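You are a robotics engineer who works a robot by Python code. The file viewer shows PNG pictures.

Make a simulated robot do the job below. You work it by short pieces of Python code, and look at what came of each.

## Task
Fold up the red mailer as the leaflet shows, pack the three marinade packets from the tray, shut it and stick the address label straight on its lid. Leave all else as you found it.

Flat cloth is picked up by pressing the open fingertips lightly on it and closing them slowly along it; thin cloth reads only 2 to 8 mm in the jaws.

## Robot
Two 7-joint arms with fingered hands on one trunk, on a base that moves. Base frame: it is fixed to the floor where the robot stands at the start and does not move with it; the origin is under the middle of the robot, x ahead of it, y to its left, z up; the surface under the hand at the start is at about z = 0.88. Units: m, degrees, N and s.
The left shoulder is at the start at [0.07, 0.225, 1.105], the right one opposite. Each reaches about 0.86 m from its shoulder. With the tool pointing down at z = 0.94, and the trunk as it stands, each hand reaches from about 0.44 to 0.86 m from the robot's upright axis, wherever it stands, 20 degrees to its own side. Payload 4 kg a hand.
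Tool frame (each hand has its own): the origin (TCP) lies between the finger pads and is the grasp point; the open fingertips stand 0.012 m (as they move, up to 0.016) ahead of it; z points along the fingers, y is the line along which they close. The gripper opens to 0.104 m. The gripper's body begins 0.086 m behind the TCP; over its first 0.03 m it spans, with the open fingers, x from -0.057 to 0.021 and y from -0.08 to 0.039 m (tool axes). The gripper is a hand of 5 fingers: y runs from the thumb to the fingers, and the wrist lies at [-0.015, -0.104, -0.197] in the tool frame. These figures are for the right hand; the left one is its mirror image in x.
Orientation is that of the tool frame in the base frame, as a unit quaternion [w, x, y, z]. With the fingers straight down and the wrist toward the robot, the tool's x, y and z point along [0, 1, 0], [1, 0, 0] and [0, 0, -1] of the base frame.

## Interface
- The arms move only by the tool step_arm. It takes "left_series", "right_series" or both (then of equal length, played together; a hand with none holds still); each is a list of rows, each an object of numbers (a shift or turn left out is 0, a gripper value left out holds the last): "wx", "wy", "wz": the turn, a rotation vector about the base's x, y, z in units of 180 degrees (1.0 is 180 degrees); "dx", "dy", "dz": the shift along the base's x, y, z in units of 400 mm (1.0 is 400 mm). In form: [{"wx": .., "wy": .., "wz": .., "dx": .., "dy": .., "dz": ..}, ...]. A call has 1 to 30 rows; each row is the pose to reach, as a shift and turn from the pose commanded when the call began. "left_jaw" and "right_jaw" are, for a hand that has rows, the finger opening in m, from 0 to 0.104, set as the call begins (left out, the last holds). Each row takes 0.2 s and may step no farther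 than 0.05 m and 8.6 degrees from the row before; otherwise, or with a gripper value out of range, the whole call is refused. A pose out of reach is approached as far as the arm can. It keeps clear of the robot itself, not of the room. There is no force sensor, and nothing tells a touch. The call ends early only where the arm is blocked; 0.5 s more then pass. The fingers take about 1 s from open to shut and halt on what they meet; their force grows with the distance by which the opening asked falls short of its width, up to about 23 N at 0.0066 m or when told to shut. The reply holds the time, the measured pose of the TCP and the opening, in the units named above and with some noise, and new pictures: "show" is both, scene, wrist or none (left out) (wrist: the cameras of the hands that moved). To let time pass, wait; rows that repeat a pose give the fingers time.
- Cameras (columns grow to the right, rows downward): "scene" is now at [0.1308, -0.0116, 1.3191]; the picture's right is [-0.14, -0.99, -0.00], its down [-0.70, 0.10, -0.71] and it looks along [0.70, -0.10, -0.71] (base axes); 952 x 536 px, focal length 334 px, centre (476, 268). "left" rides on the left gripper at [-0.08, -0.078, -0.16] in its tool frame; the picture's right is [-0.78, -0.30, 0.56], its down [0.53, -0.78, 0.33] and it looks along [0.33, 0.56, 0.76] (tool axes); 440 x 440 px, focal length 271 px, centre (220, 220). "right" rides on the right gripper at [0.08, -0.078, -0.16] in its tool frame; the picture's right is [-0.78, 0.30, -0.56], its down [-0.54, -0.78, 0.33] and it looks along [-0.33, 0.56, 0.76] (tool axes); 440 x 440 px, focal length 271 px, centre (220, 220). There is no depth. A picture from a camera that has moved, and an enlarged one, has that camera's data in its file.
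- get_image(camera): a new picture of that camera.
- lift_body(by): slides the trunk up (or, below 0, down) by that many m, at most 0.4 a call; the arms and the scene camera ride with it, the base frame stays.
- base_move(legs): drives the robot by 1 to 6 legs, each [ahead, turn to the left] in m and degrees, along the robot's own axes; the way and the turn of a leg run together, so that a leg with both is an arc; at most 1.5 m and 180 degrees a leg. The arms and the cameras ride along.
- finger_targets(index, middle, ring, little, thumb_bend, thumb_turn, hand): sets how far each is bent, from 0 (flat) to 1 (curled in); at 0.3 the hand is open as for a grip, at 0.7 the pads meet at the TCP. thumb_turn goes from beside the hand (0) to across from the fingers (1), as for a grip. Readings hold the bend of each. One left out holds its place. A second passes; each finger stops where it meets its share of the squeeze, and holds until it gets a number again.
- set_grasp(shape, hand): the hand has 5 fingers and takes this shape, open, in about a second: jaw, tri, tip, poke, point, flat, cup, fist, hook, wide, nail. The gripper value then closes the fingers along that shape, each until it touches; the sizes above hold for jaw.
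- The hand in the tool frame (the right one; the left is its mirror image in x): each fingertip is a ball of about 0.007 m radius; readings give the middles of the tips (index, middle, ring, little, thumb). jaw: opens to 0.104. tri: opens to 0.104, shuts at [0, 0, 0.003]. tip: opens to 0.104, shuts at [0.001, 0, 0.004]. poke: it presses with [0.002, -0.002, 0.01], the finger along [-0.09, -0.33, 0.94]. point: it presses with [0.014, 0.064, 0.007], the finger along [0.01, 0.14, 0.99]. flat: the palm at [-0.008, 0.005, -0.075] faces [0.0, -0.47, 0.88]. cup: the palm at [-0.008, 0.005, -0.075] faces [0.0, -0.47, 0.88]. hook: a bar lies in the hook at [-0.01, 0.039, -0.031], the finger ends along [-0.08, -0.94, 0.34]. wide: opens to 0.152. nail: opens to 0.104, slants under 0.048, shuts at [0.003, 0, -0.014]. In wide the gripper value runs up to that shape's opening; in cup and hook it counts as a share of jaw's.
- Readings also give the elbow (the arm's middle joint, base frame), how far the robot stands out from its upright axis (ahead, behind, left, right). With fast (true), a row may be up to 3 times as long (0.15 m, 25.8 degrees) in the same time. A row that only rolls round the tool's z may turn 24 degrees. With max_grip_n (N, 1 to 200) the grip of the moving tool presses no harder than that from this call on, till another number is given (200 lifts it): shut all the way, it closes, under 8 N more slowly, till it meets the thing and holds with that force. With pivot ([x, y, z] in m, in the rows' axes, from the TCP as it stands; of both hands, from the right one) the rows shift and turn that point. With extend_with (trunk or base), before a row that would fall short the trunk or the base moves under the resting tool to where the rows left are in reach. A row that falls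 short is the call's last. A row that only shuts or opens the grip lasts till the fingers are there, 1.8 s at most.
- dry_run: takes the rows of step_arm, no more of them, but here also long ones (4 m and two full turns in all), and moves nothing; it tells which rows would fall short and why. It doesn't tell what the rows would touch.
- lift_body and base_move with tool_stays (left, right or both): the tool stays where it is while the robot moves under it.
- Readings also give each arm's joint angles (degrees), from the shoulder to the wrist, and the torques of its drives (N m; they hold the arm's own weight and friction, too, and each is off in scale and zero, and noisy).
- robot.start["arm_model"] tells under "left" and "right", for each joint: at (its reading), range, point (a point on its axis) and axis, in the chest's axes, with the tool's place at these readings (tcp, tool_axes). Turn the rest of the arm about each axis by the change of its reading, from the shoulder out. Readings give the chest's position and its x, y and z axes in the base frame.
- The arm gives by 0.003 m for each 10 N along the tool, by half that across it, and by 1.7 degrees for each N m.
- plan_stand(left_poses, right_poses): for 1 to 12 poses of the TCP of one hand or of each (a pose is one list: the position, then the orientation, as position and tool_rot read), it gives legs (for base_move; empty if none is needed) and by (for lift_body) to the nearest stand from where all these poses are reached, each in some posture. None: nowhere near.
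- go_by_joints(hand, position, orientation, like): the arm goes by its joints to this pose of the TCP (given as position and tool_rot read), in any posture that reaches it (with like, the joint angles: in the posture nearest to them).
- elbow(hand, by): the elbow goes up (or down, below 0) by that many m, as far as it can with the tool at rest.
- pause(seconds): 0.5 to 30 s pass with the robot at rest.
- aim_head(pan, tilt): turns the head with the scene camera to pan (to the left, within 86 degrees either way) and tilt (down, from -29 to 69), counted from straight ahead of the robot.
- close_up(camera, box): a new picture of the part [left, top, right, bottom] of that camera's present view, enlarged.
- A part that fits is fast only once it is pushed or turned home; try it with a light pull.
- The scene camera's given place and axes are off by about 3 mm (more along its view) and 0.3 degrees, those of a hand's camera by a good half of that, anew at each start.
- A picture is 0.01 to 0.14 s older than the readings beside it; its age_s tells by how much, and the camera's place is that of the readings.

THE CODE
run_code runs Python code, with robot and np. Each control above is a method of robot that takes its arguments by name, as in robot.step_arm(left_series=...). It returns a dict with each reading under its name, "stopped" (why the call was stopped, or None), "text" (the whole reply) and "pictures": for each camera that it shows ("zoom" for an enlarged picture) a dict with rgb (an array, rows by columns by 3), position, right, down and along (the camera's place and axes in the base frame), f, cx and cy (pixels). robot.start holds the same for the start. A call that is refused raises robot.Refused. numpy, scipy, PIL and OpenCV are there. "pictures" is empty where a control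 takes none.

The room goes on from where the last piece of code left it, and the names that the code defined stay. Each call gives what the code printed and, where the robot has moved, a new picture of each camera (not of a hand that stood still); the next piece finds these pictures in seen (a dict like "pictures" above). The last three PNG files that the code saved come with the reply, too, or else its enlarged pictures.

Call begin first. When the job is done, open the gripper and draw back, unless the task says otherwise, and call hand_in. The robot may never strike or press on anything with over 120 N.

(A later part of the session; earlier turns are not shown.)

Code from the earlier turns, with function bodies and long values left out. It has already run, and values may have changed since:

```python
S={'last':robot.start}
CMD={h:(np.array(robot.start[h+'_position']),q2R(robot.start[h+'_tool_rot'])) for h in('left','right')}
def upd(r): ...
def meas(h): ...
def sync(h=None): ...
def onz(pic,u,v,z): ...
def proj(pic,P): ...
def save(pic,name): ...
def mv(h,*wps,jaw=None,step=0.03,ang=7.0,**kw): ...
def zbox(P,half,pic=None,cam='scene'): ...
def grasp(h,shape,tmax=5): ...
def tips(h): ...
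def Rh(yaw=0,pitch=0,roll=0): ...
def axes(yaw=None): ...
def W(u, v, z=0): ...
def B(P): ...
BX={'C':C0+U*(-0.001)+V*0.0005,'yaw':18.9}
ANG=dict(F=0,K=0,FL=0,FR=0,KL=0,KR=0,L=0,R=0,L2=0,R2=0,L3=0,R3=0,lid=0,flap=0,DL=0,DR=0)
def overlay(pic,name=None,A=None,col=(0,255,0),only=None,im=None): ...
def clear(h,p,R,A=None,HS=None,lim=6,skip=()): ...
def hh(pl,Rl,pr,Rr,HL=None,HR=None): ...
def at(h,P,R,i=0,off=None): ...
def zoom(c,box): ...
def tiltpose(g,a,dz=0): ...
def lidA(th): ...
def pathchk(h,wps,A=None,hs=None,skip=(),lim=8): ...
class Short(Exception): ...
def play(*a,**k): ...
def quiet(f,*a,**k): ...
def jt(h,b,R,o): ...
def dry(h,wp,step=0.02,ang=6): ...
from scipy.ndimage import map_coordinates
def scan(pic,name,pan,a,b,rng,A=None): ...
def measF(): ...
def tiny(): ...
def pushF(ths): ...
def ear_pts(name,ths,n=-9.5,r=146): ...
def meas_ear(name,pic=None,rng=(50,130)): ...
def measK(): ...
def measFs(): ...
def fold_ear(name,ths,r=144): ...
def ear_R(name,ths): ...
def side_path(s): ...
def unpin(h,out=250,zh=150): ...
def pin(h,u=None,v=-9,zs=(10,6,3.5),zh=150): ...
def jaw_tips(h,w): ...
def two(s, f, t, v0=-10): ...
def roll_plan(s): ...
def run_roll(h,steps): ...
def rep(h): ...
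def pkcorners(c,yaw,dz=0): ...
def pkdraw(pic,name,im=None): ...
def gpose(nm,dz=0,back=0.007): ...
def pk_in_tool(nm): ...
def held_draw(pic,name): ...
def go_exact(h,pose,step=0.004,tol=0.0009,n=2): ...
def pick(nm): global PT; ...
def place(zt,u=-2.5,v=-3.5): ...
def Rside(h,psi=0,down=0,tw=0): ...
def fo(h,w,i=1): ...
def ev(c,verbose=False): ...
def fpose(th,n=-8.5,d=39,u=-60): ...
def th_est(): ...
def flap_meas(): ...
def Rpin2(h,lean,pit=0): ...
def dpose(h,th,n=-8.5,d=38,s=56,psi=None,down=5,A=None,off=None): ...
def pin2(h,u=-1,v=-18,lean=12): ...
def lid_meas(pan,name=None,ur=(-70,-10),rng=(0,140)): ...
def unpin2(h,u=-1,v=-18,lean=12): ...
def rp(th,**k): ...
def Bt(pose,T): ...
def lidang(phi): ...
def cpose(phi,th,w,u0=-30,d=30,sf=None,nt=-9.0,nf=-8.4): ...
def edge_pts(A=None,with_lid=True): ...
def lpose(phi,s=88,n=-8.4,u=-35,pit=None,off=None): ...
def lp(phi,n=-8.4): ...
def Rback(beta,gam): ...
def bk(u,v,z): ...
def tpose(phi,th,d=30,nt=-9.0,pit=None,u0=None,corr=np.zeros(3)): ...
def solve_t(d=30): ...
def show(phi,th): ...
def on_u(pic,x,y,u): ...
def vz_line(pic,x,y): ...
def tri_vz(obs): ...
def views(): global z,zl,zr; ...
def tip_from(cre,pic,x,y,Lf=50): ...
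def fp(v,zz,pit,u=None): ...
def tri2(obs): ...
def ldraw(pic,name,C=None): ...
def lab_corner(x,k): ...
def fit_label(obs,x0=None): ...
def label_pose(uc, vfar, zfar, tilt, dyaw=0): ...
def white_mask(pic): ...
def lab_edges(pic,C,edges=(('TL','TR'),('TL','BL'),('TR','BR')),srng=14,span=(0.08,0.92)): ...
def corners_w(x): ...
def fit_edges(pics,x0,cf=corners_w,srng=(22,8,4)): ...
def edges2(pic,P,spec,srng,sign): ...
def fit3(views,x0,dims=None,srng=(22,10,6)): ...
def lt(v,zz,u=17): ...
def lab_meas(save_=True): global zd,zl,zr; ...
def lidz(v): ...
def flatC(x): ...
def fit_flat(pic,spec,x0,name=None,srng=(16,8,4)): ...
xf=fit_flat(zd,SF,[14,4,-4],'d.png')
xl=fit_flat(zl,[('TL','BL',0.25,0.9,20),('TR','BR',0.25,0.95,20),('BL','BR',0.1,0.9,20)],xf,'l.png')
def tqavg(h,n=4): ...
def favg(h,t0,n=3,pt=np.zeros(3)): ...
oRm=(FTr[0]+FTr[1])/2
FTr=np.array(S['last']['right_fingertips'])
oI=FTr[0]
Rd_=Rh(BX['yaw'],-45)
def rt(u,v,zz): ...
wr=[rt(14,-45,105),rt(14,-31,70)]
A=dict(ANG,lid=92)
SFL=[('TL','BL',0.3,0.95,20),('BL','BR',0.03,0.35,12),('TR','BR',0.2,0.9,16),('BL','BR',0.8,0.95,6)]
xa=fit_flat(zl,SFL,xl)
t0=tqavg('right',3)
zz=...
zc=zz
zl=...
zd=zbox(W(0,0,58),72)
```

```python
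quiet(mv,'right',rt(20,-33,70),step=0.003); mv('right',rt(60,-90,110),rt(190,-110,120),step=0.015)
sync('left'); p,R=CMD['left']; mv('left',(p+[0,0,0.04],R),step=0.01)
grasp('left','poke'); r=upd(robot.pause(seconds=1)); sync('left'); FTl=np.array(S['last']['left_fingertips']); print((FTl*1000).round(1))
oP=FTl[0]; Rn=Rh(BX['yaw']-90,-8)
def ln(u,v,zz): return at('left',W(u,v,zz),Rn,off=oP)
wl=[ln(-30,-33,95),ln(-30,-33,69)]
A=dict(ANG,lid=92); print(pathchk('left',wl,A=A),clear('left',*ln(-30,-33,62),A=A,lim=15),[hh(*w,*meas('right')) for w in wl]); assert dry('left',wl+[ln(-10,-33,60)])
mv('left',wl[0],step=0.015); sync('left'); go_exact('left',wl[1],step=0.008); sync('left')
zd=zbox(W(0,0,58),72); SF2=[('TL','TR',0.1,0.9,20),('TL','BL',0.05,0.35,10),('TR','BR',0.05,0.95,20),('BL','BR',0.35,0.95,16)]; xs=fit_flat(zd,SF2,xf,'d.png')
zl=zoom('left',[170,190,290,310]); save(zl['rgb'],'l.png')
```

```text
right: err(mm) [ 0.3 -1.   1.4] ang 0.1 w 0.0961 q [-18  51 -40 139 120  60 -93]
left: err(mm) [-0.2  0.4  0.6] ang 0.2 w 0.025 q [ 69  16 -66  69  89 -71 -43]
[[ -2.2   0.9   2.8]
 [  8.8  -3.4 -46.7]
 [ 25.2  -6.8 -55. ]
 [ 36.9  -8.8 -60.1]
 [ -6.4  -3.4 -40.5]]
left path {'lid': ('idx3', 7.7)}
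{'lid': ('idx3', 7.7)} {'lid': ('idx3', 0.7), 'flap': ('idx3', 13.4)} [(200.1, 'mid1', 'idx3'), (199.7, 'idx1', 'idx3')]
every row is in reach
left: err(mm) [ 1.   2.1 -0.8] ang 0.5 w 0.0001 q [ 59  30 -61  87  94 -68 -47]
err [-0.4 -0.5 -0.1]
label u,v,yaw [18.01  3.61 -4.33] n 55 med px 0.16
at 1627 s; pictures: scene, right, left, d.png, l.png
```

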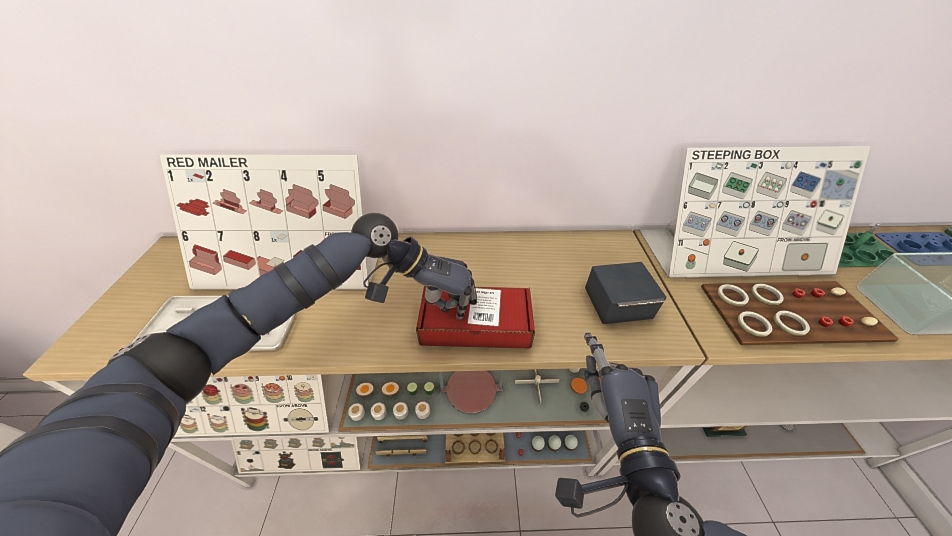

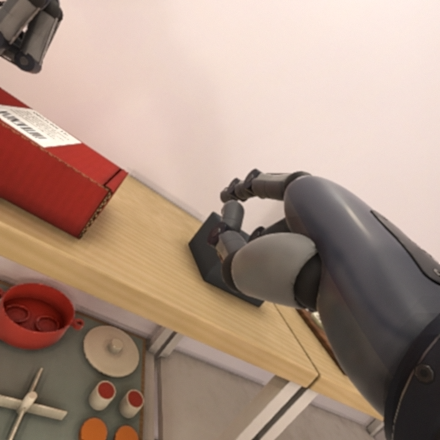

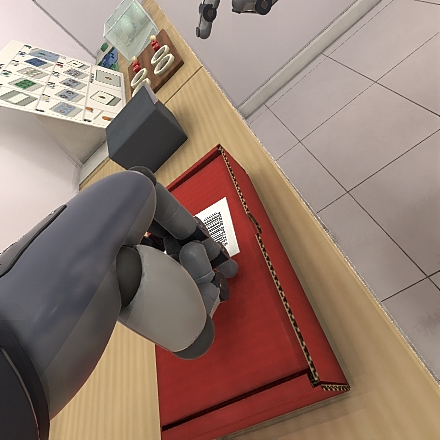

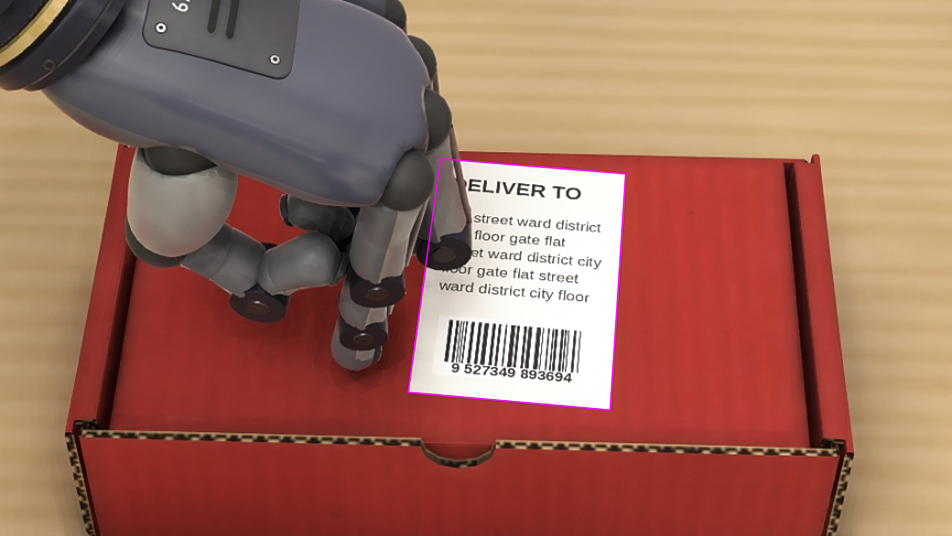

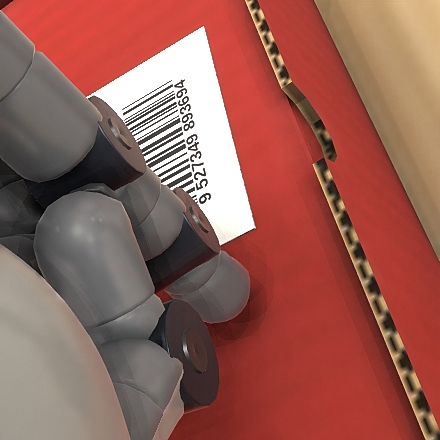

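```python
quiet(mv,'left',ln(-28,-33,66.5),step=0.001); t0l=tqavg('left',3)
for zz in np.arange(65.5,56,-0.8):
    quiet(mv,'left',ln(-28,-33,zz),step=0.001); f=favg('left',t0l,2); print(round(zz,1),f,B(tips('left'))[0].round(1).tolist())
    if f[2]>1.3: break
zc=zz; SF3=[('TL','TR',0.45,0.9,12),('TR','BR',0.05,0.95,20),('BL','BR',0.4,0.95,16)]
for u in (-25,-22,-20,-18,-16,-14,-12):
    quiet(mv,'left',ln(u,-33,zc),step=0.001); print(u,favg('left',t0l,1),B(tips('left'))[0].round(1).tolist(),end=' ')
    zd=zbox(W(0,0,58),72); xs2=fit_flat(zd,SF3,xs,'d.png')
    if xs2[2]>-0.6: break
save(overlay(zd,only=['lid','F','L2','R2'],A=dict(ANG,lid=92)),'o.png')
```

```text
65.5 [0.13 0.12 0.09] [-27.7, -34.3, 66.9]
64.7 [ 0.14 -0.13  0.02] [-27.8, -32.9, 62.5]
63.9 [ 0.07 -0.06  0.06] [-28.5, -31.4, 62.9]
63.1 [ 0.17 -0.14 -0.26] [-28.5, -33.5, 62.6]
62.3 [ 0.15 -0.31  0.8 ] [-29.2, -32.2, 62.3]
61.5 [0.09 0.12 0.32] [-30.8, -32.5, 61.6]
60.7 [0.02 0.53 2.76] [-30.1, -33.3, 61.5]
-25 [ 0.26 -0.    4.76] [-22.3, -32.2, 60.8] label u,v,yaw [18.12  3.58 -4.35] n 48 med px 0.14
-22 [ 0.11 -0.49  0.63] [-25.3, -34.4, 61.2] label u,v,yaw [18.05  3.6  -4.38] n 48 med px 0.12
-20 [-0.11  1.1   3.03] [-21.2, -32.4, 62.2] label u,v,yaw [17.96  3.61 -4.37] n 48 med px 0.14
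-18 [-0.34  1.11  3.65] [-17.1, -33.8, 62.5] label u,v,yaw [18.35  3.8  -4.22] n 48 med px 0.12
-16 [-0.21  0.59  4.38] [-17.0, -33.0, 62.0] label u,v,yaw [18.73  3.84 -4.18] n 48 med px 0.12
-14 [-0.19  1.12  1.77] [-16.7, -34.3, 60.6] label u,v,yaw [19.42  3.96 -4.05] n 48 med px 0.12
-12 [0.46 0.34 3.89] [-12.0, -33.8, 60.3] label u,v,yaw [22.69  4.74 -3.55] n 48 med px 0.13
at 1650 s; pictures: scene, left, d.png, o.png
```

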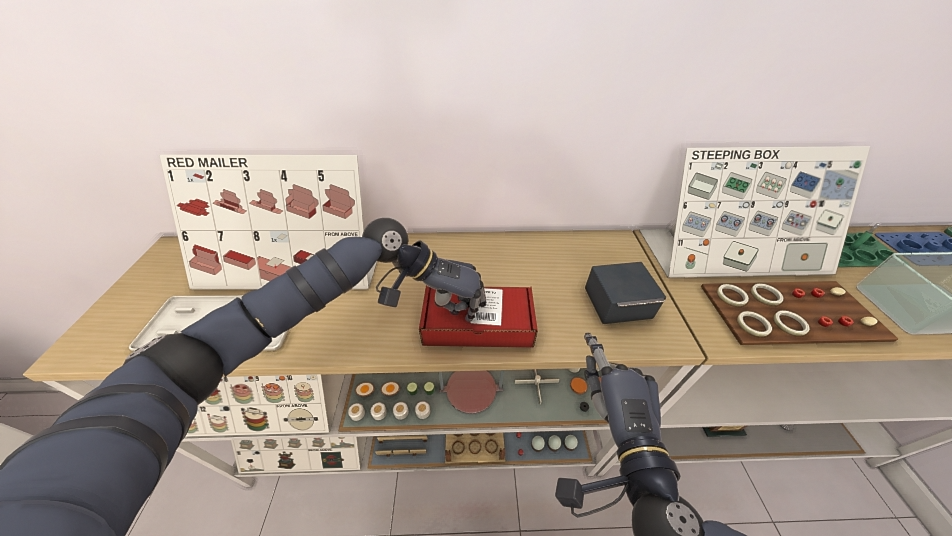

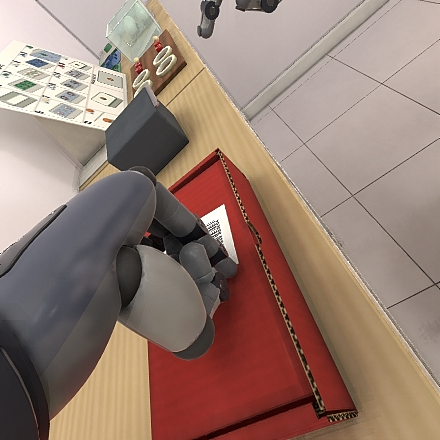

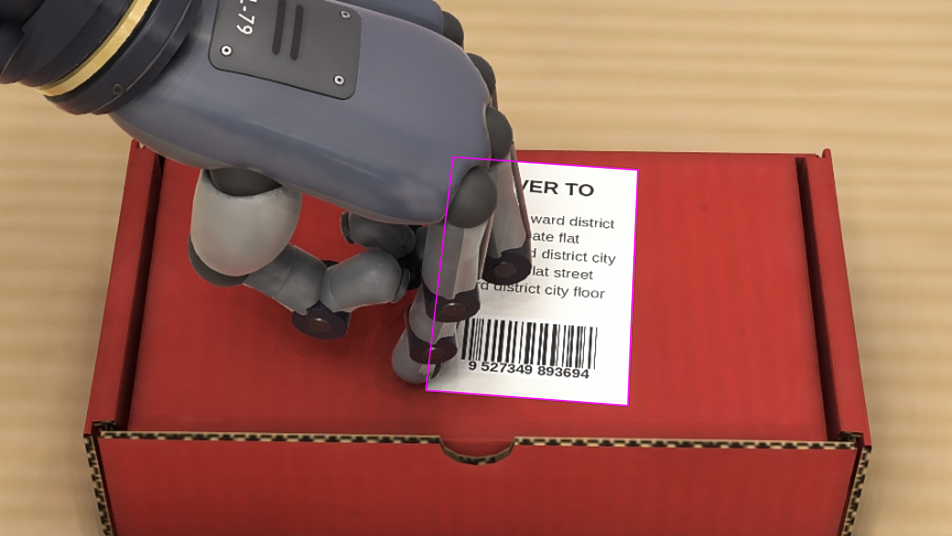

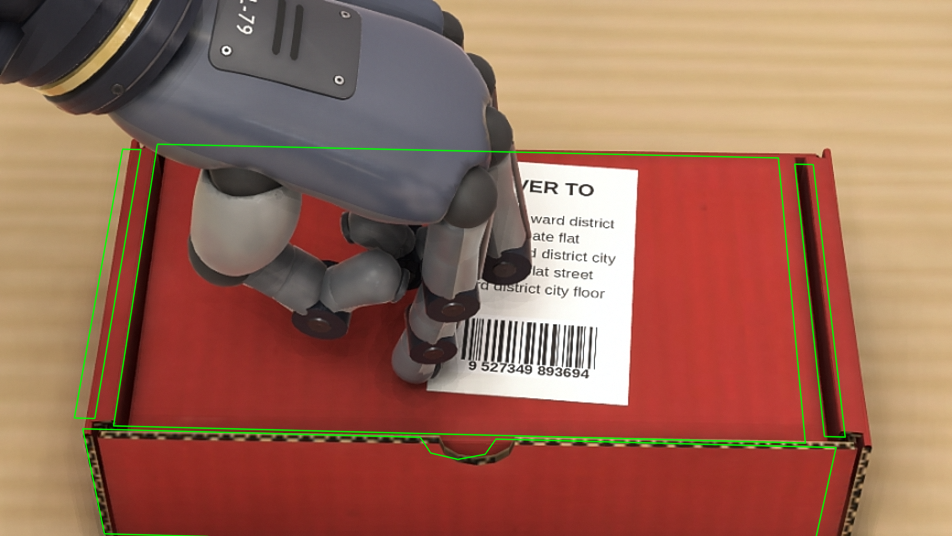

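```python
quiet(mv,'left',ln(-14,-33,70),step=0.002); mv('left',ln(-60,-20,110),ln(-150,0,130),step=0.015)
r=upd(robot.pause(seconds=1))
zd=zbox(W(4,0,45),75); save(zd['rgb'],'d0.png')
# lid's side gaps and the rim give the box's axes in this same picture
def ridge(pic,pa,pb,srng,kind,n_=40):
    im=np.asarray(pic['rgb']).astype(float); pa,pb=np.array(pa),np.array(pb); t=(pb-pa)/np.linalg.norm(pb-pa); n=np.array([-t[1],t[0]]); out=[]
    for s in np.linspace(0,1,n_):
        p=pa+(pb-pa)*s; d=np.arange(-srng,srng+.01,0.25); q=p[None]+d[:,None]*n-0.5
        v=map_coordinates(im[...,1 if kind=='g' else 0],[q[:,1],q[:,0]],order=1,mode='nearest'); g=np.abs(v[:-8]-v[8:]); i=g.argmax(); w=np.clip(g-0.5*g[i],0,None)*(np.abs(np.arange(len(g))-i)<12)
        out.append(p+(d[0]+((w*np.arange(len(g))).sum()/w.sum()+4)*0.25)*n)
    return np.array(out)
zt=0.882+0.0575
back=ridge(zd,proj(zd,W(-85,57,57)),proj(zd,W(95,57,57)),14,'g'); Pb=np.array([onz(zd,*p,zt) for p in back]); yb=np.degrees(np.arctan(-np.polyfit(Pb[:,1],Pb[:,0],1)[0]))
ys=[]
for s in (-1,1):
    e=ridge(zd,proj(zd,W(4+s*113,-45,57)),proj(zd,W(4+s*113,45,57)),10,'g'); Pe=np.array([onz(zd,*p,zt) for p in e]); ys.append(np.degrees(np.arctan(np.polyfit(Pe[:,0],Pe[:,1],1)[0])))
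    if s<0: Pl=Pe
    else: Pr=Pe
print('box yaw from back edge',round(yb,2),'sides',np.round(ys,2))
BX['yaw']=float(yb); Uu,Vv=axes(); du=(B(Pl)[:,0].mean()+B(Pr)[:,0].mean())/2; dv=B(Pb)[:,1].mean()-57; BX['C']=BX['C']+(np.array(Uu)*du+np.array(Vv)*dv)/1000; print(BX,du,dv)
SF4=[('TL','TR',0.05,0.95,20),('TL','BL',0.05,0.95,20),('TR','BR',0.05,0.95,20),('BL','BR',0.05,0.95,20)]
xs=fit_flat(zd,SF4,[18,3.6,-4.3],'d.png')
```

```text
left: err(mm) [-1.8  1.1 -1.1] ang 0.4 w 0.0001 q [ 62  39 -55  79 104 -78 -61]
box yaw from back edge -2.33 sides [-2.38 -2.29]
{'C': array([0.5435, 0.0286, 0.882 ]), 'yaw': -2.3330015879227735} 4.862499999999997 -2.200000000000003
label u,v,yaw [17.94  6.74 -4.21] n 80 med px 0.31
at 1655 s; pictures: scene, left, d0.png, d.png
```

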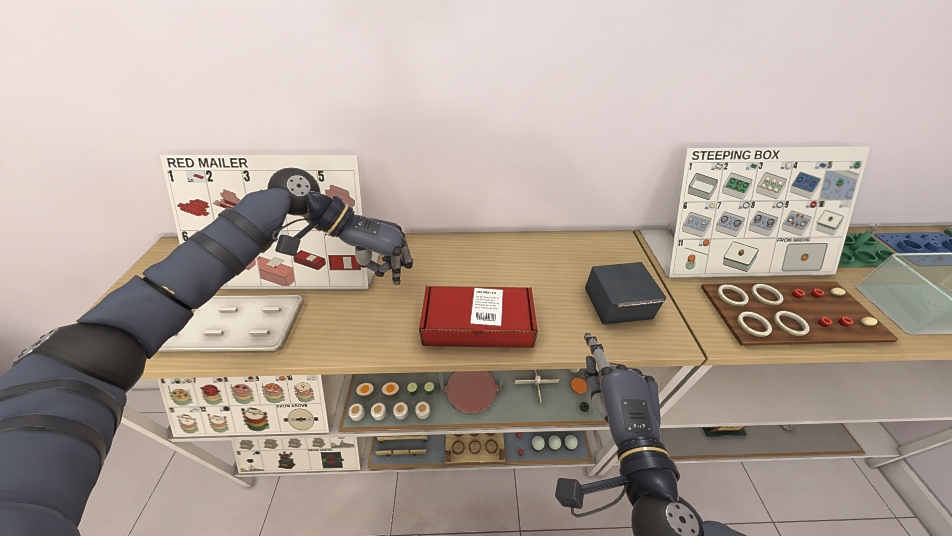

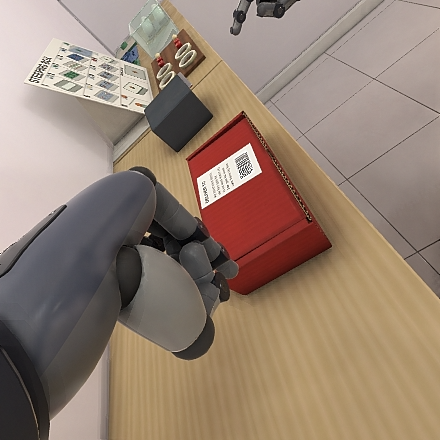

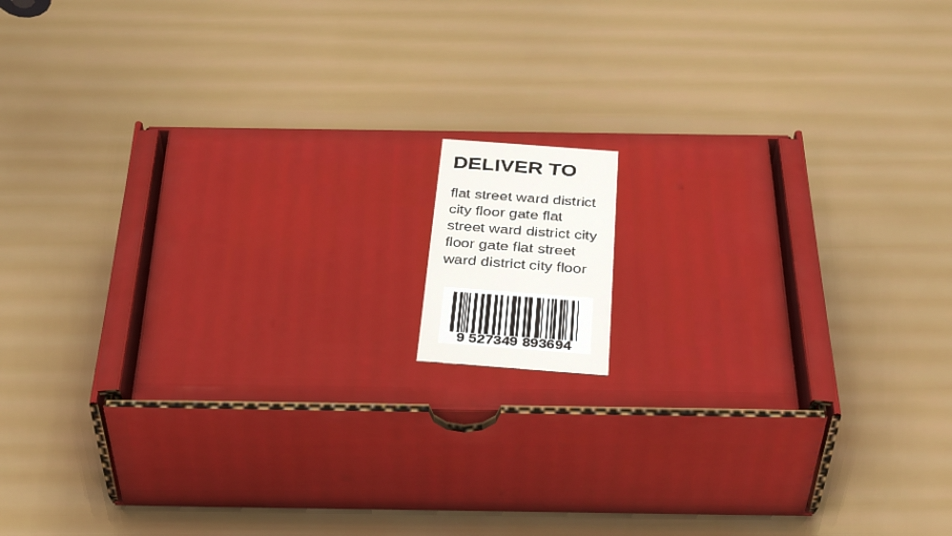

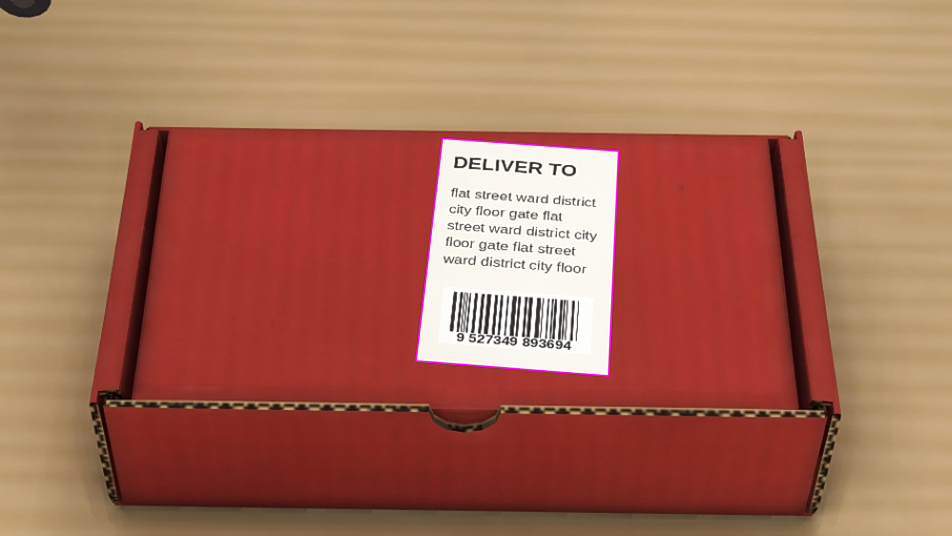

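```python
grasp('left','nail'); sync('left'); play(L=[CMD['left']]*4,lj=0.02); r=upd(robot.pause(seconds=1)); sync('left'); FTl=np.array(S['last']['left_fingertips']); print((FTl*1000).round(1))
oP=FTl[4]; Rn=Rh(BX['yaw']-90,-12)
wl=[ln(-32,-27,100),ln(-32,-27,70)]
A=dict(ANG,lid=92); print(pathchk('left',wl,A=A),clear('left',*ln(-32,-27,63),A=A,lim=15),Bt(ln(-32,-27,63),FTl).round().tolist()); assert dry('left',wl+[ln(-10,-27,60)])
mv('left',wl[0],step=0.015); sync('left'); go_exact('left',wl[1],step=0.008); sync('left')
quiet(mv,'left',ln(-32,-27,68),step=0.001); t0l=tqavg('left',3)
for zz in np.arange(67,56,-0.8):
    quiet(mv,'left',ln(-32,-27,zz),step=0.001); f=favg('left',t0l,2); print(round(zz,1),f,B(tips('left'))[[4,0]].round(1).tolist())
    if f[2]>1.2: break
zc=zz
zd=zbox(W(-15,-20,62),40); save(zd['rgb'],'d.png'); zl=zoom('left',[180,230,290,340]); save(zl['rgb'],'l.png')
```

```text
left: err(mm) [0. 0. 0.] ang 0.0 w 0.0206 q [ 62  39 -55  79 104 -78 -61]
[[ -2.8  17.7 -14.4]
 [  8.8  -3.4 -46.7]
 [ 25.   -7.7 -57.1]
 [ 37.2  -8.2 -62.2]
 [ -3.  -17.5 -15. ]]
left path {'lid': ('th3', 7.5)}
{'lid': ('th3', 7.5)} {'lid': ('th3', 0.5)} [[3.0, -27.0, 70.0], [-25.0, -15.0, 97.0], [-31.0, 1.0, 106.0], [-33.0, 13.0, 111.0], [-32.0, -27.0, 63.0]]
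every row is in reach
left: err(mm) [0.6 0.7 1.7] ang 0.4 w 0.0206 q [ 57  27 -60  84  95 -65 -50]
err [-0.   1.1 -0.3]
67.0 [0.04 0.03 0.12] [[-31.1, -26.4, 66.7], [3.4, -26.1, 73.6]]
66.2 [-0.02  0.23  0.2 ] [[-30.8, -26.6, 66.5], [3.7, -26.3, 73.4]]
65.4 [-0.07  0.36  0.29] [[-31.5, -25.9, 64.5], [3.0, -25.6, 71.4]]
64.6 [-0.05  0.05  0.31] [[-31.5, -25.9, 64.5], [3.0, -25.6, 71.4]]
63.8 [0.07 0.28 0.22] [[-32.1, -27.0, 63.3], [2.4, -26.7, 70.2]]
63.0 [ 0.02 -0.09  1.45] [[-31.9, -26.4, 61.8], [3.2, -26.8, 69.0]]
at 1677 s; pictures: scene, left, d.png, l.png
```

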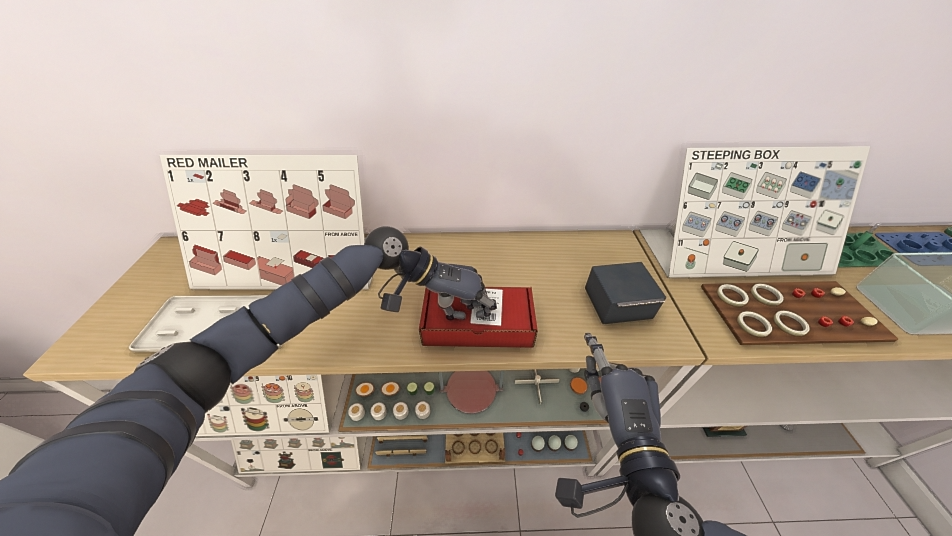

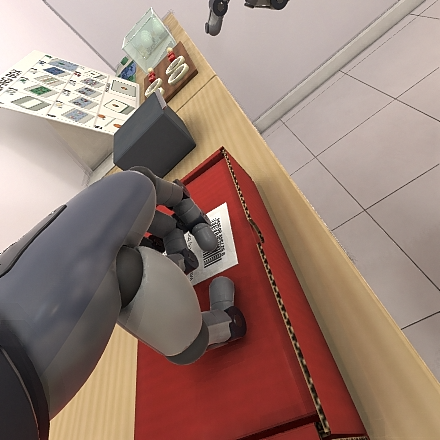

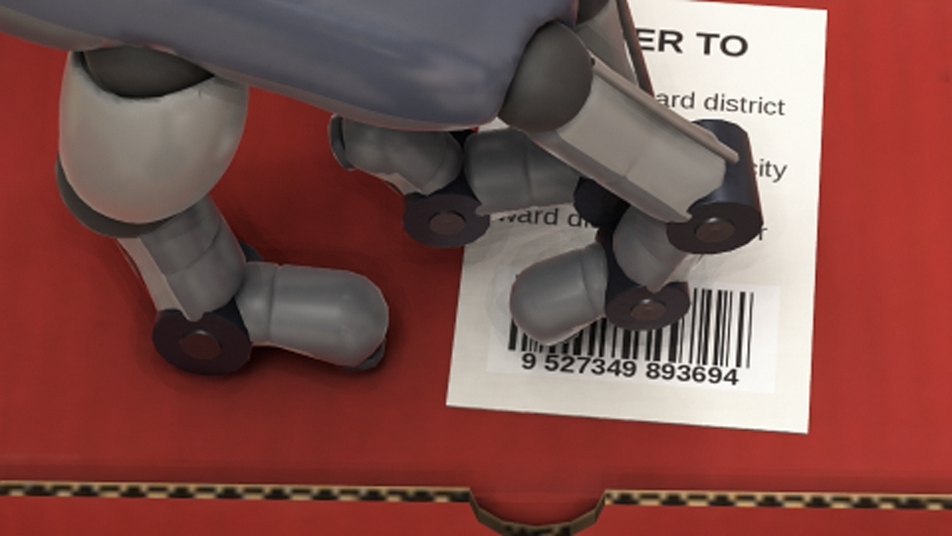

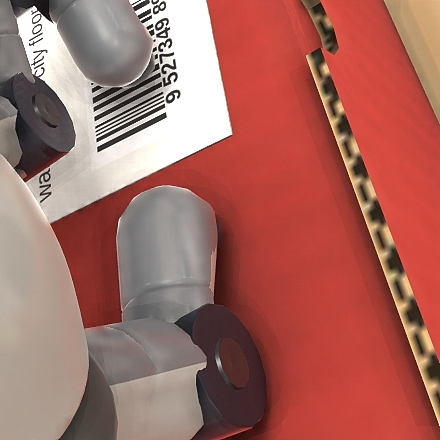

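```python
print(xs, SF4, BX, zc, oP)
zd=zbox(W(0,0,45),75)
r=fit_flat(zd,SF4,xs,'d.png')
print(r)
```

```text
[17.9437  6.7364 -4.2057] [('TL', 'TR', 0.05, 0.95, 20), ('TL', 'BL', 0.05, 0.95, 20), ('TR', 'BR', 0.05, 0.95, 20), ('BL', 'BR', 0.05, 0.95, 20)] {'C': array([0.5435, 0.0286, 0.882 ]), 'yaw': -2.3330015879227735} 63.000000000000014 [-0.003  -0.0175 -0.015 ]
label u,v,yaw [17.93  6.77 -4.13] n 62 med px 0.25
[17.9332  6.768  -4.1301]
at 1677 s; pictures: d.png
```

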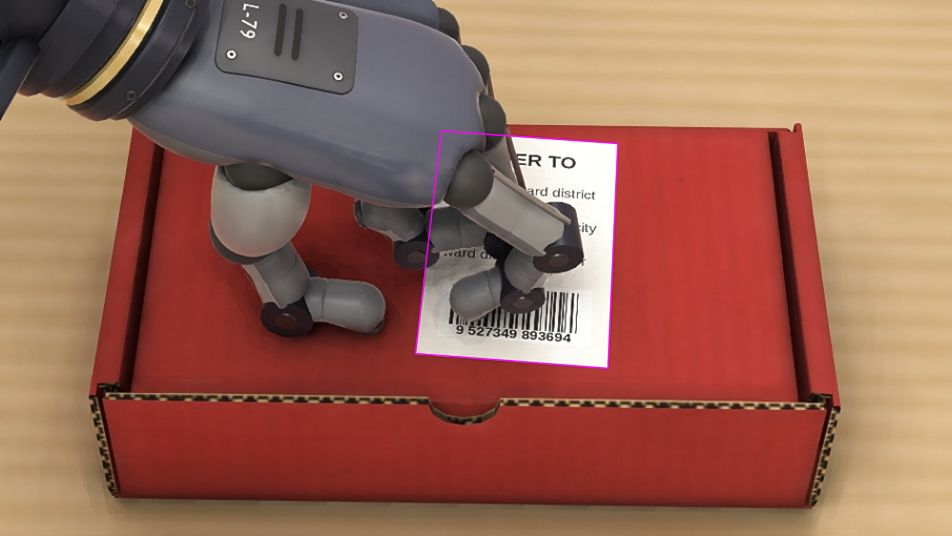

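```python
print(B(tips('left')[4]).round(1))
for u in (-28,-25,-22.5,-20.5):
    quiet(mv,'left',ln(u,-27,zc),step=0.002)
    F=favg('left',t0l,1)
    zd=zbox(W(0,0,45),75)
    print(u,B(tips('left')[4]).round(1),F); r=fit_flat(zd,SF4,xs,'d.png')
```

```text
[-31.9 -26.4  61.8]
-28 [-28.2 -26.1  63.5] [-0.09  1.41  1.74]
label u,v,yaw [18.02  6.71 -4.14] n 59 med px 0.26
-25 [-24.  -27.7  63.6] [-0.21 -0.05  0.75]
label u,v,yaw [17.94  6.72 -4.13] n 57 med px 0.25
-22.5 [-21.7 -25.8  63.9] [-0.19  0.7   0.91]
label u,v,yaw [17.96  6.83 -4.13] n 54 med px 0.24
-20.5 [-20.5 -27.3  64. ] [-0.23  0.87  1.33]
label u,v,yaw [17.96  6.82 -4.13] n 51 med px 0.25
at 1682 s; pictures: scene, left, d.png
```

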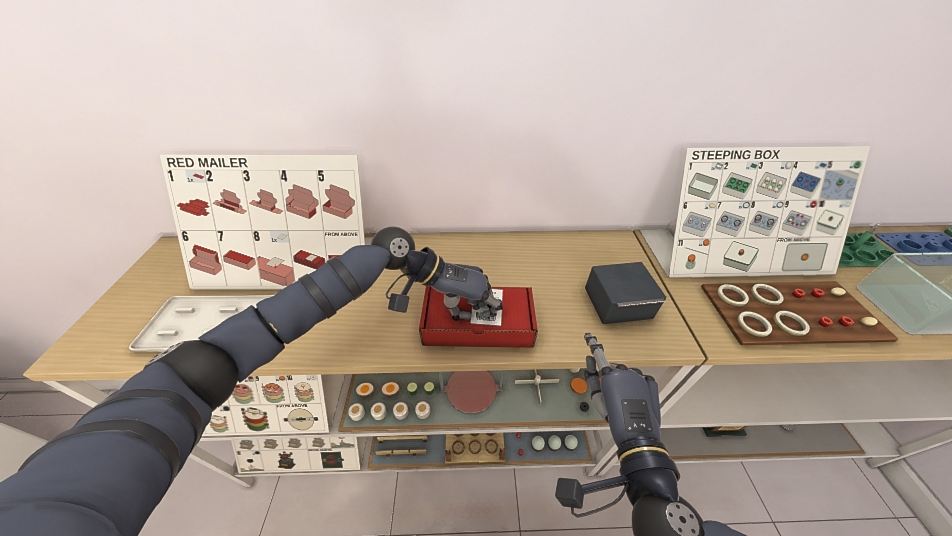

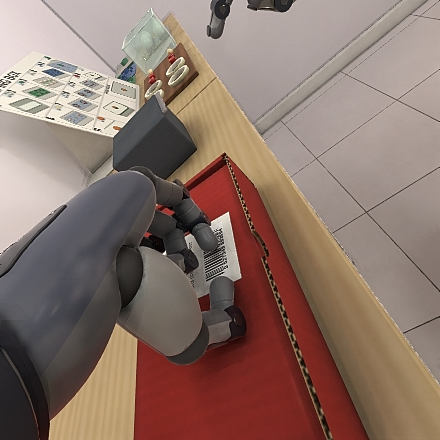

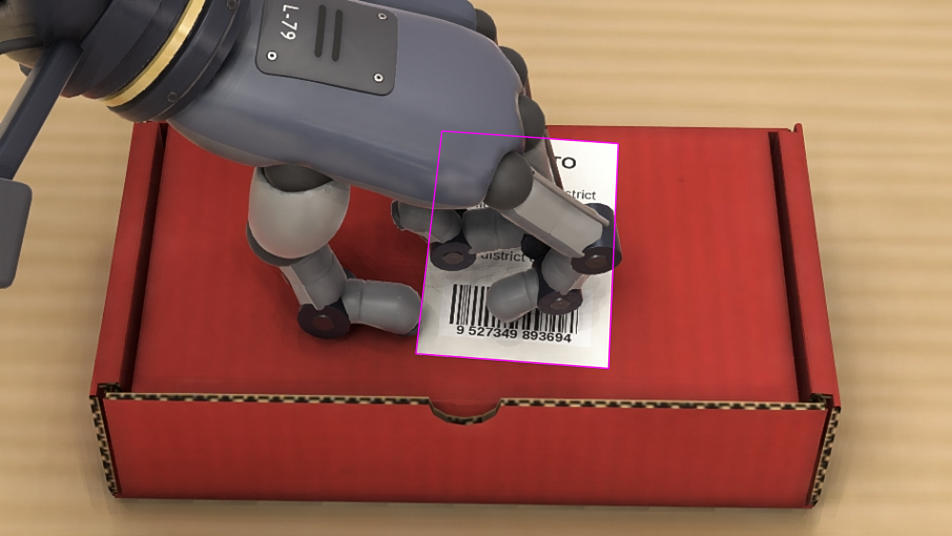

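```python
for u in (-19,-17.5,-16):
    quiet(mv,'left',ln(u,-27,zc-0.3),step=0.002)
    F=favg('left',t0l,2)
    zd=zbox(W(0,0,45),75)
    print(u,B(tips('left')[4]).round(1),F); r=fit_flat(zd,SF4,xs,'d.png')
```

```text
-19 [-20.  -27.2  62.5] [-0.19  1.49  2.71]
label u,v,yaw [17.97  6.75 -4.15] n 49 med px 0.28
-17.5 [-16.2 -27.3  63.7] [-0.13  0.65  1.3 ]
label u,v,yaw [17.94  6.79 -4.2 ] n 48 med px 0.24
-16 [-16.3 -26.5  64.1] [0.39 1.47 2.42]
label u,v,yaw [17.92  6.76 -4.18] n 47 med px 0.26
at 1686 s; pictures: scene, left, d.png
```

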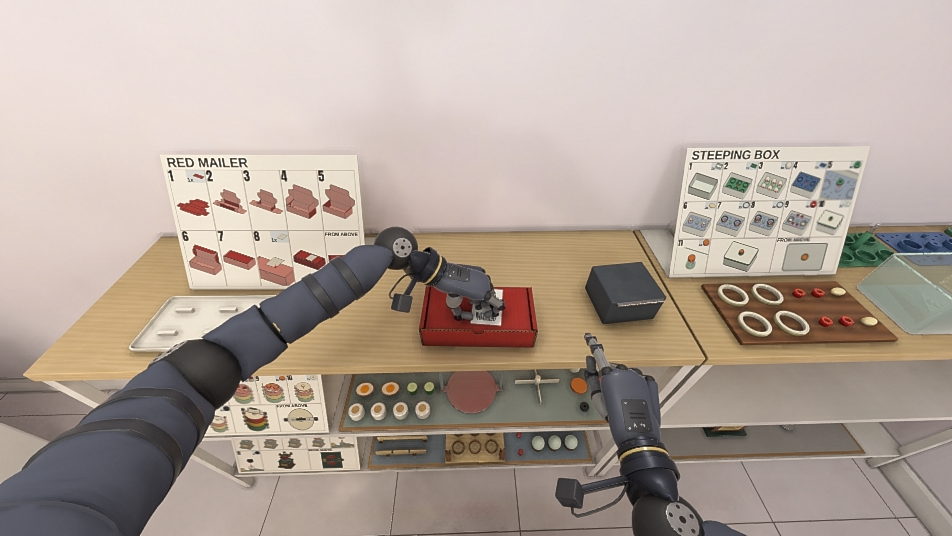

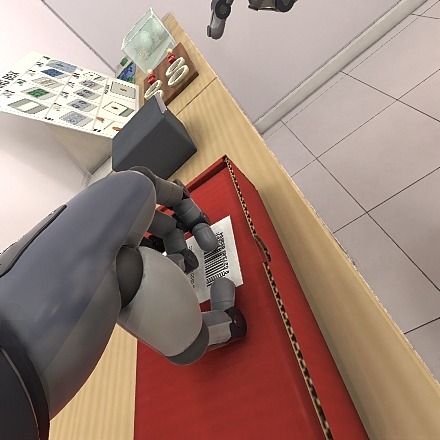

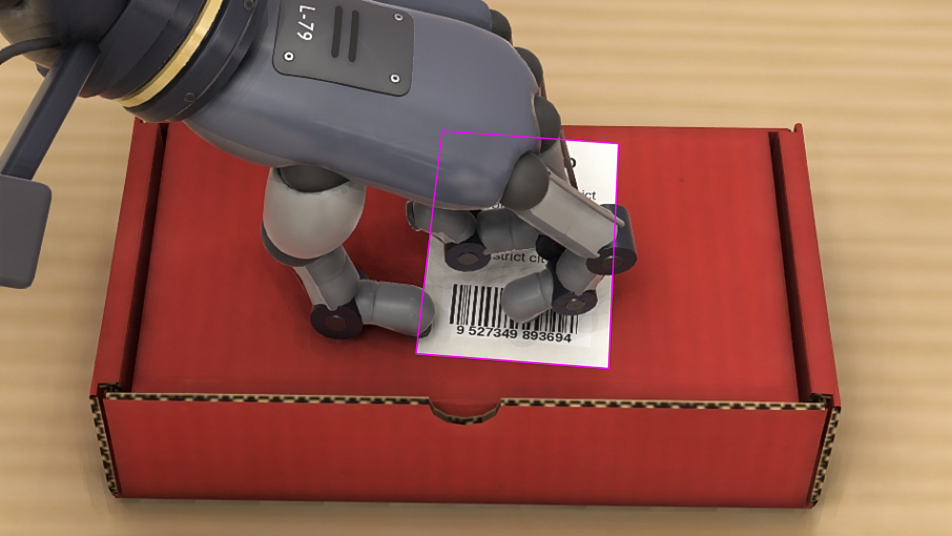

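```python
for u in (-14,-12,-10):
    quiet(mv,'left',ln(u,-27,zc-0.3),step=0.002)
    F=favg('left',t0l,2)
    zd=zbox(W(0,0,45),75)
    print(u,B(tips('left')[4]).round(1),F); r=fit_flat(zd,SF4,xs,'d.png')
```

```text
-14 [-14.7 -27.1  62.6] [-0.33  2.31  3.18]
label u,v,yaw [18.02  6.82 -4.18] n 45 med px 0.18
-12 [ -9.9 -27.4  63.7] [0.08 1.01 2.09]
label u,v,yaw [18.04  6.87 -4.18] n 42 med px 0.19
-10 [-10.6 -26.2  64.3] [-0.79  1.83  3.14]
label u,v,yaw [18.05  6.84 -4.11] n 42 med px 0.15
at 1691 s; pictures: scene, left, d.png
```

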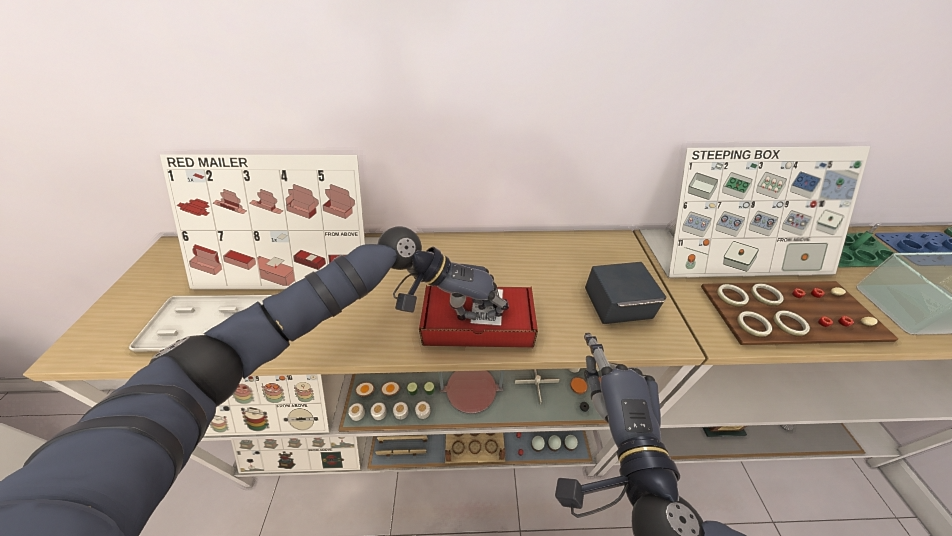

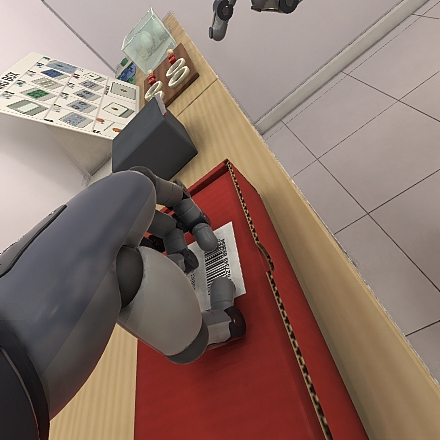

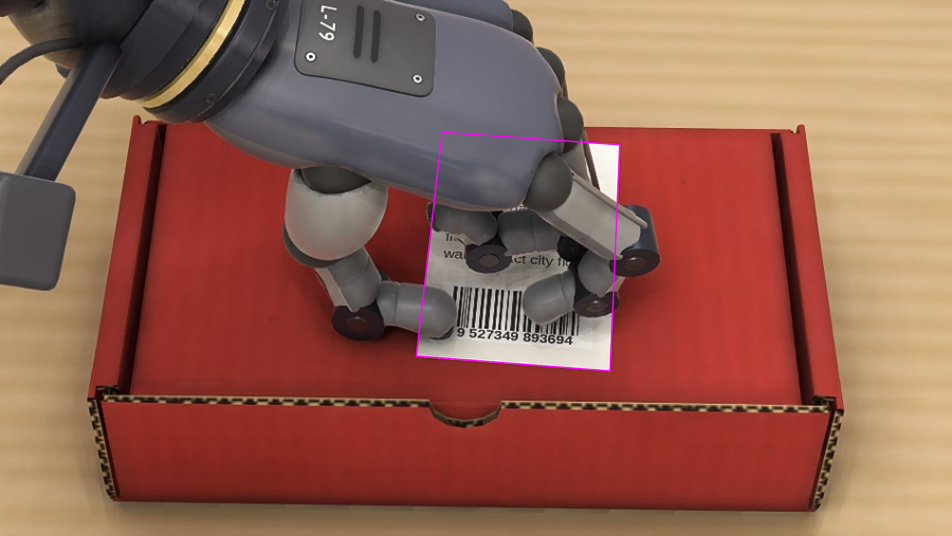

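```python
quiet(mv,'left',ln(-10,-27,zc+12),step=0.004)
wps=[ln(-10,-27,zc+50),ln(-150,-20,zc+90)]
print(dry('left',wps))
```

```text
every row is in reach
True
at 1692 s; pictures: scene, left
```

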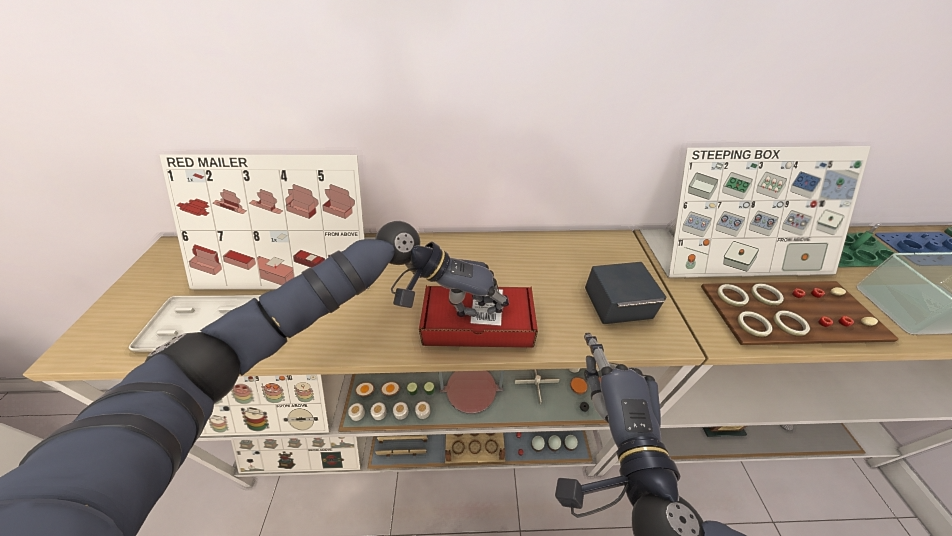

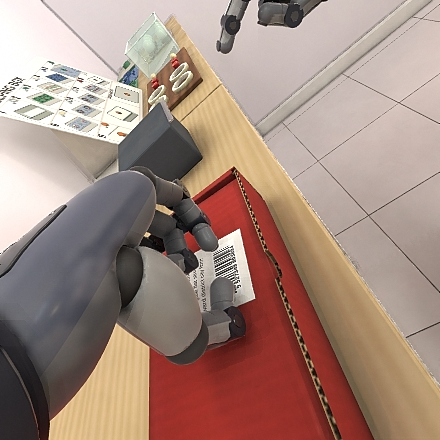

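```python
wps=[ln(-10,-27,zc+50),ln(-120,-50,zc+70)]
print(dry('left',wps))
quiet(mv,'left',*wps,step=0.015)
upd(robot.pause(seconds=1))
zd=zbox(W(0,0,45),75)
xs=fit_flat(zd,SF4,xs,'d.png')
save(zd,'e.png') if False else None
from PIL import Image
Image.fromarray(zd['rgb']).save('e.png')
print(S['last']['text'])
```

```text
every row is in reach
True
label u,v,yaw [18.08  6.79 -4.2 ] n 80 med px 0.35
time_s: 1696.2
left_position: [0.5007, 0.1287, 1.0041]
left_tool_rot: [0.108, 0.994, -0.019, -0.003]
left_grip_width: 0.0209
left_shape: nail
left_bend: [0.72, 0.93, 0.95, 0.96, 0.5, 1.0]
left_fingertips: [[-0.0028, 0.0177, -0.0144], [0.0088, -0.0034, -0.0467], [0.025, -0.0077, -0.0571], [0.0372, -0.0082, -0.0622], [-0.0018, -0.0185, -0.0153]]
left_joint angles: [55.5, 40.6, -55.3, 93.6, 102.4, -68.4, -52.0]
left_joint torques: [13.89, 0.97, 7.78, 4.25, 0.47, 0.27, -0.29]
left_elbow: [0.2894, 0.4718, 1.1208]
right_position: [0.3816, -0.1645, 0.9586]
right_tool_rot: [0.277, 0.67, 0.637, 0.262]
right_grip_width: 0.0961
right_shape: point
right_bend: [0.29, 1.0, 1.0, 1.0, 0.98, 0.87]
right_fingertips: [[0.0144, 0.0626, -0.0002], [-0.0103, -0.007, -0.0572], [-0.025, -0.0102, -0.062], [-0.037, -0.0106, -0.0669], [0.0165, 0.0305, -0.0279]]
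right_joint angles: [-17.9, 51.3, -40.2, 139.0, 120.3, 60.5, -93.4]
right_joint torques: [1.41, 3.39, 3.76, 6.32, -0.91, -0.05, 0.05]
right_elbow: [-0.0046, -0.425, 1.0506]
trunk travel left (down, up): [-0.756, 0.184]
robot x, y, heading: [-0.0111, 0.0506, -1.6]
stands out: [0.582, 0.27, 0.508, 0.55]
chest position: [-0.0126, 0.0515, 1.2599]
chest axes: [[0.9998, -0.022, -0.0001], [0.022, 0.9998, 0.0], [0.0001, 0.0, 1.0]]
head pan, tilt: [0.1, 45.0]
at 1696 s; pictures: scene, left, d.png, e.png
```

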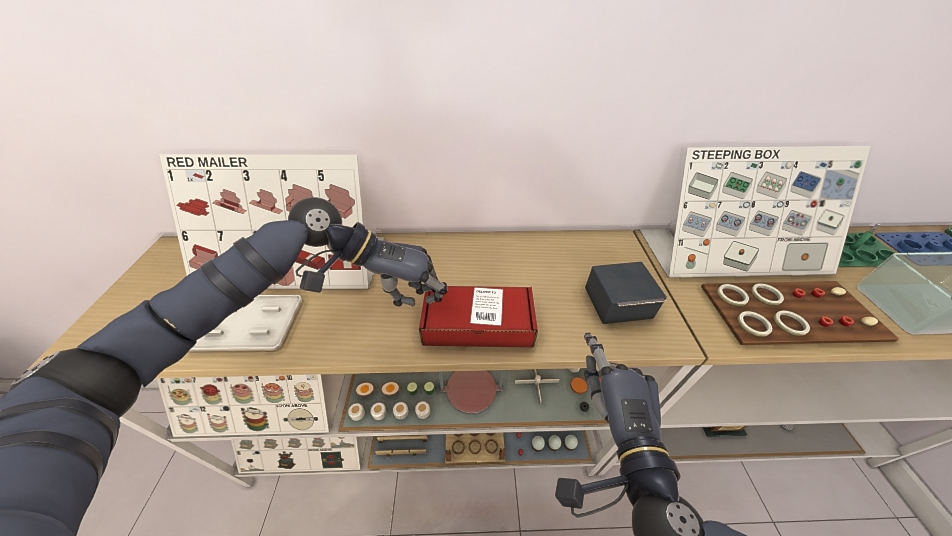

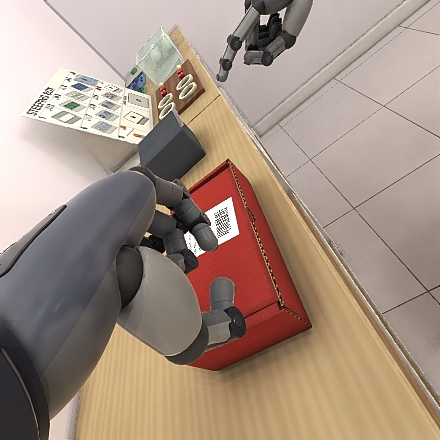

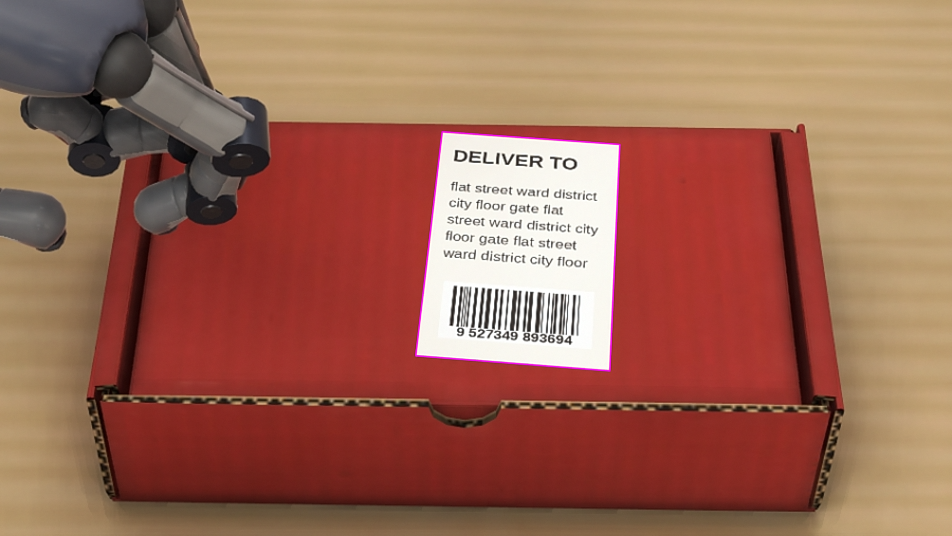

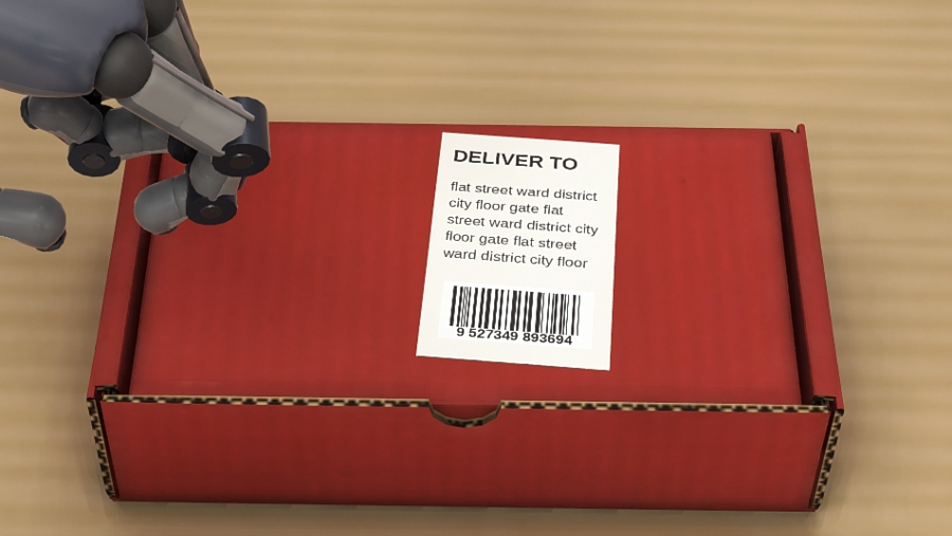

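```python
grasp('left','poke'); upd(robot.pause(seconds=0.8)); sync('left')
print(S['last']['left_fingertips'])
oK=np.array(S['last']['left_fingertips'][0])
Rk=Rh(BX['yaw']-90,-17)
def lk(u,v,z): return at('left',W(u,v,z),Rk,off=oK)
def lab(a,b):
    t=np.radians(xs[2]); return (xs[0]+a*np.cos(t)-b*np.sin(t), xs[1]+a*np.sin(t)+b*np.cos(t))
PP=[lab(0,0),lab(0,30),lab(-21,35),lab(21,35),lab(21,0),lab(21,-36),lab(0,-30),lab(-21,-36),lab(-21,0)]
print(np.round(PP,1))
wps=[lk(*PP[0],110)]+[lk(*p,75) for p in PP]
print(dry('left',wps))
for i in range(5): print(i,B(lk(*PP[0],63)[0]+Rk.apply(S['last']['left_fingertips'][i])).round(1))
```

```text
[[-0.0033, 0.0004, 0.0034], [0.0093, -0.0037, -0.0465], [0.0248, -0.0075, -0.0549], [0.0369, -0.0086, -0.0608], [-0.0064, -0.0032, -0.0407]]
[[ 18.1   6.8]
 [ 20.3  36.7]
 [ -0.3  43.2]
 [ 41.6  40.2]
 [ 39.    5.3]
 [ 36.4 -30.6]
 [ 15.9 -23.1]
 [ -5.5 -27.6]
 [ -2.9   8.3]]
every row is in reach
True
0 [18.1  6.8 63. ]
1 [ -0.4  19.4 109.5]
2 [ -6.5  34.9 116.4]
3 [ -9.3  47.  121.8]
4 [  1.7   3.7 104.1]
at 1700 s; pictures: scene, left
```

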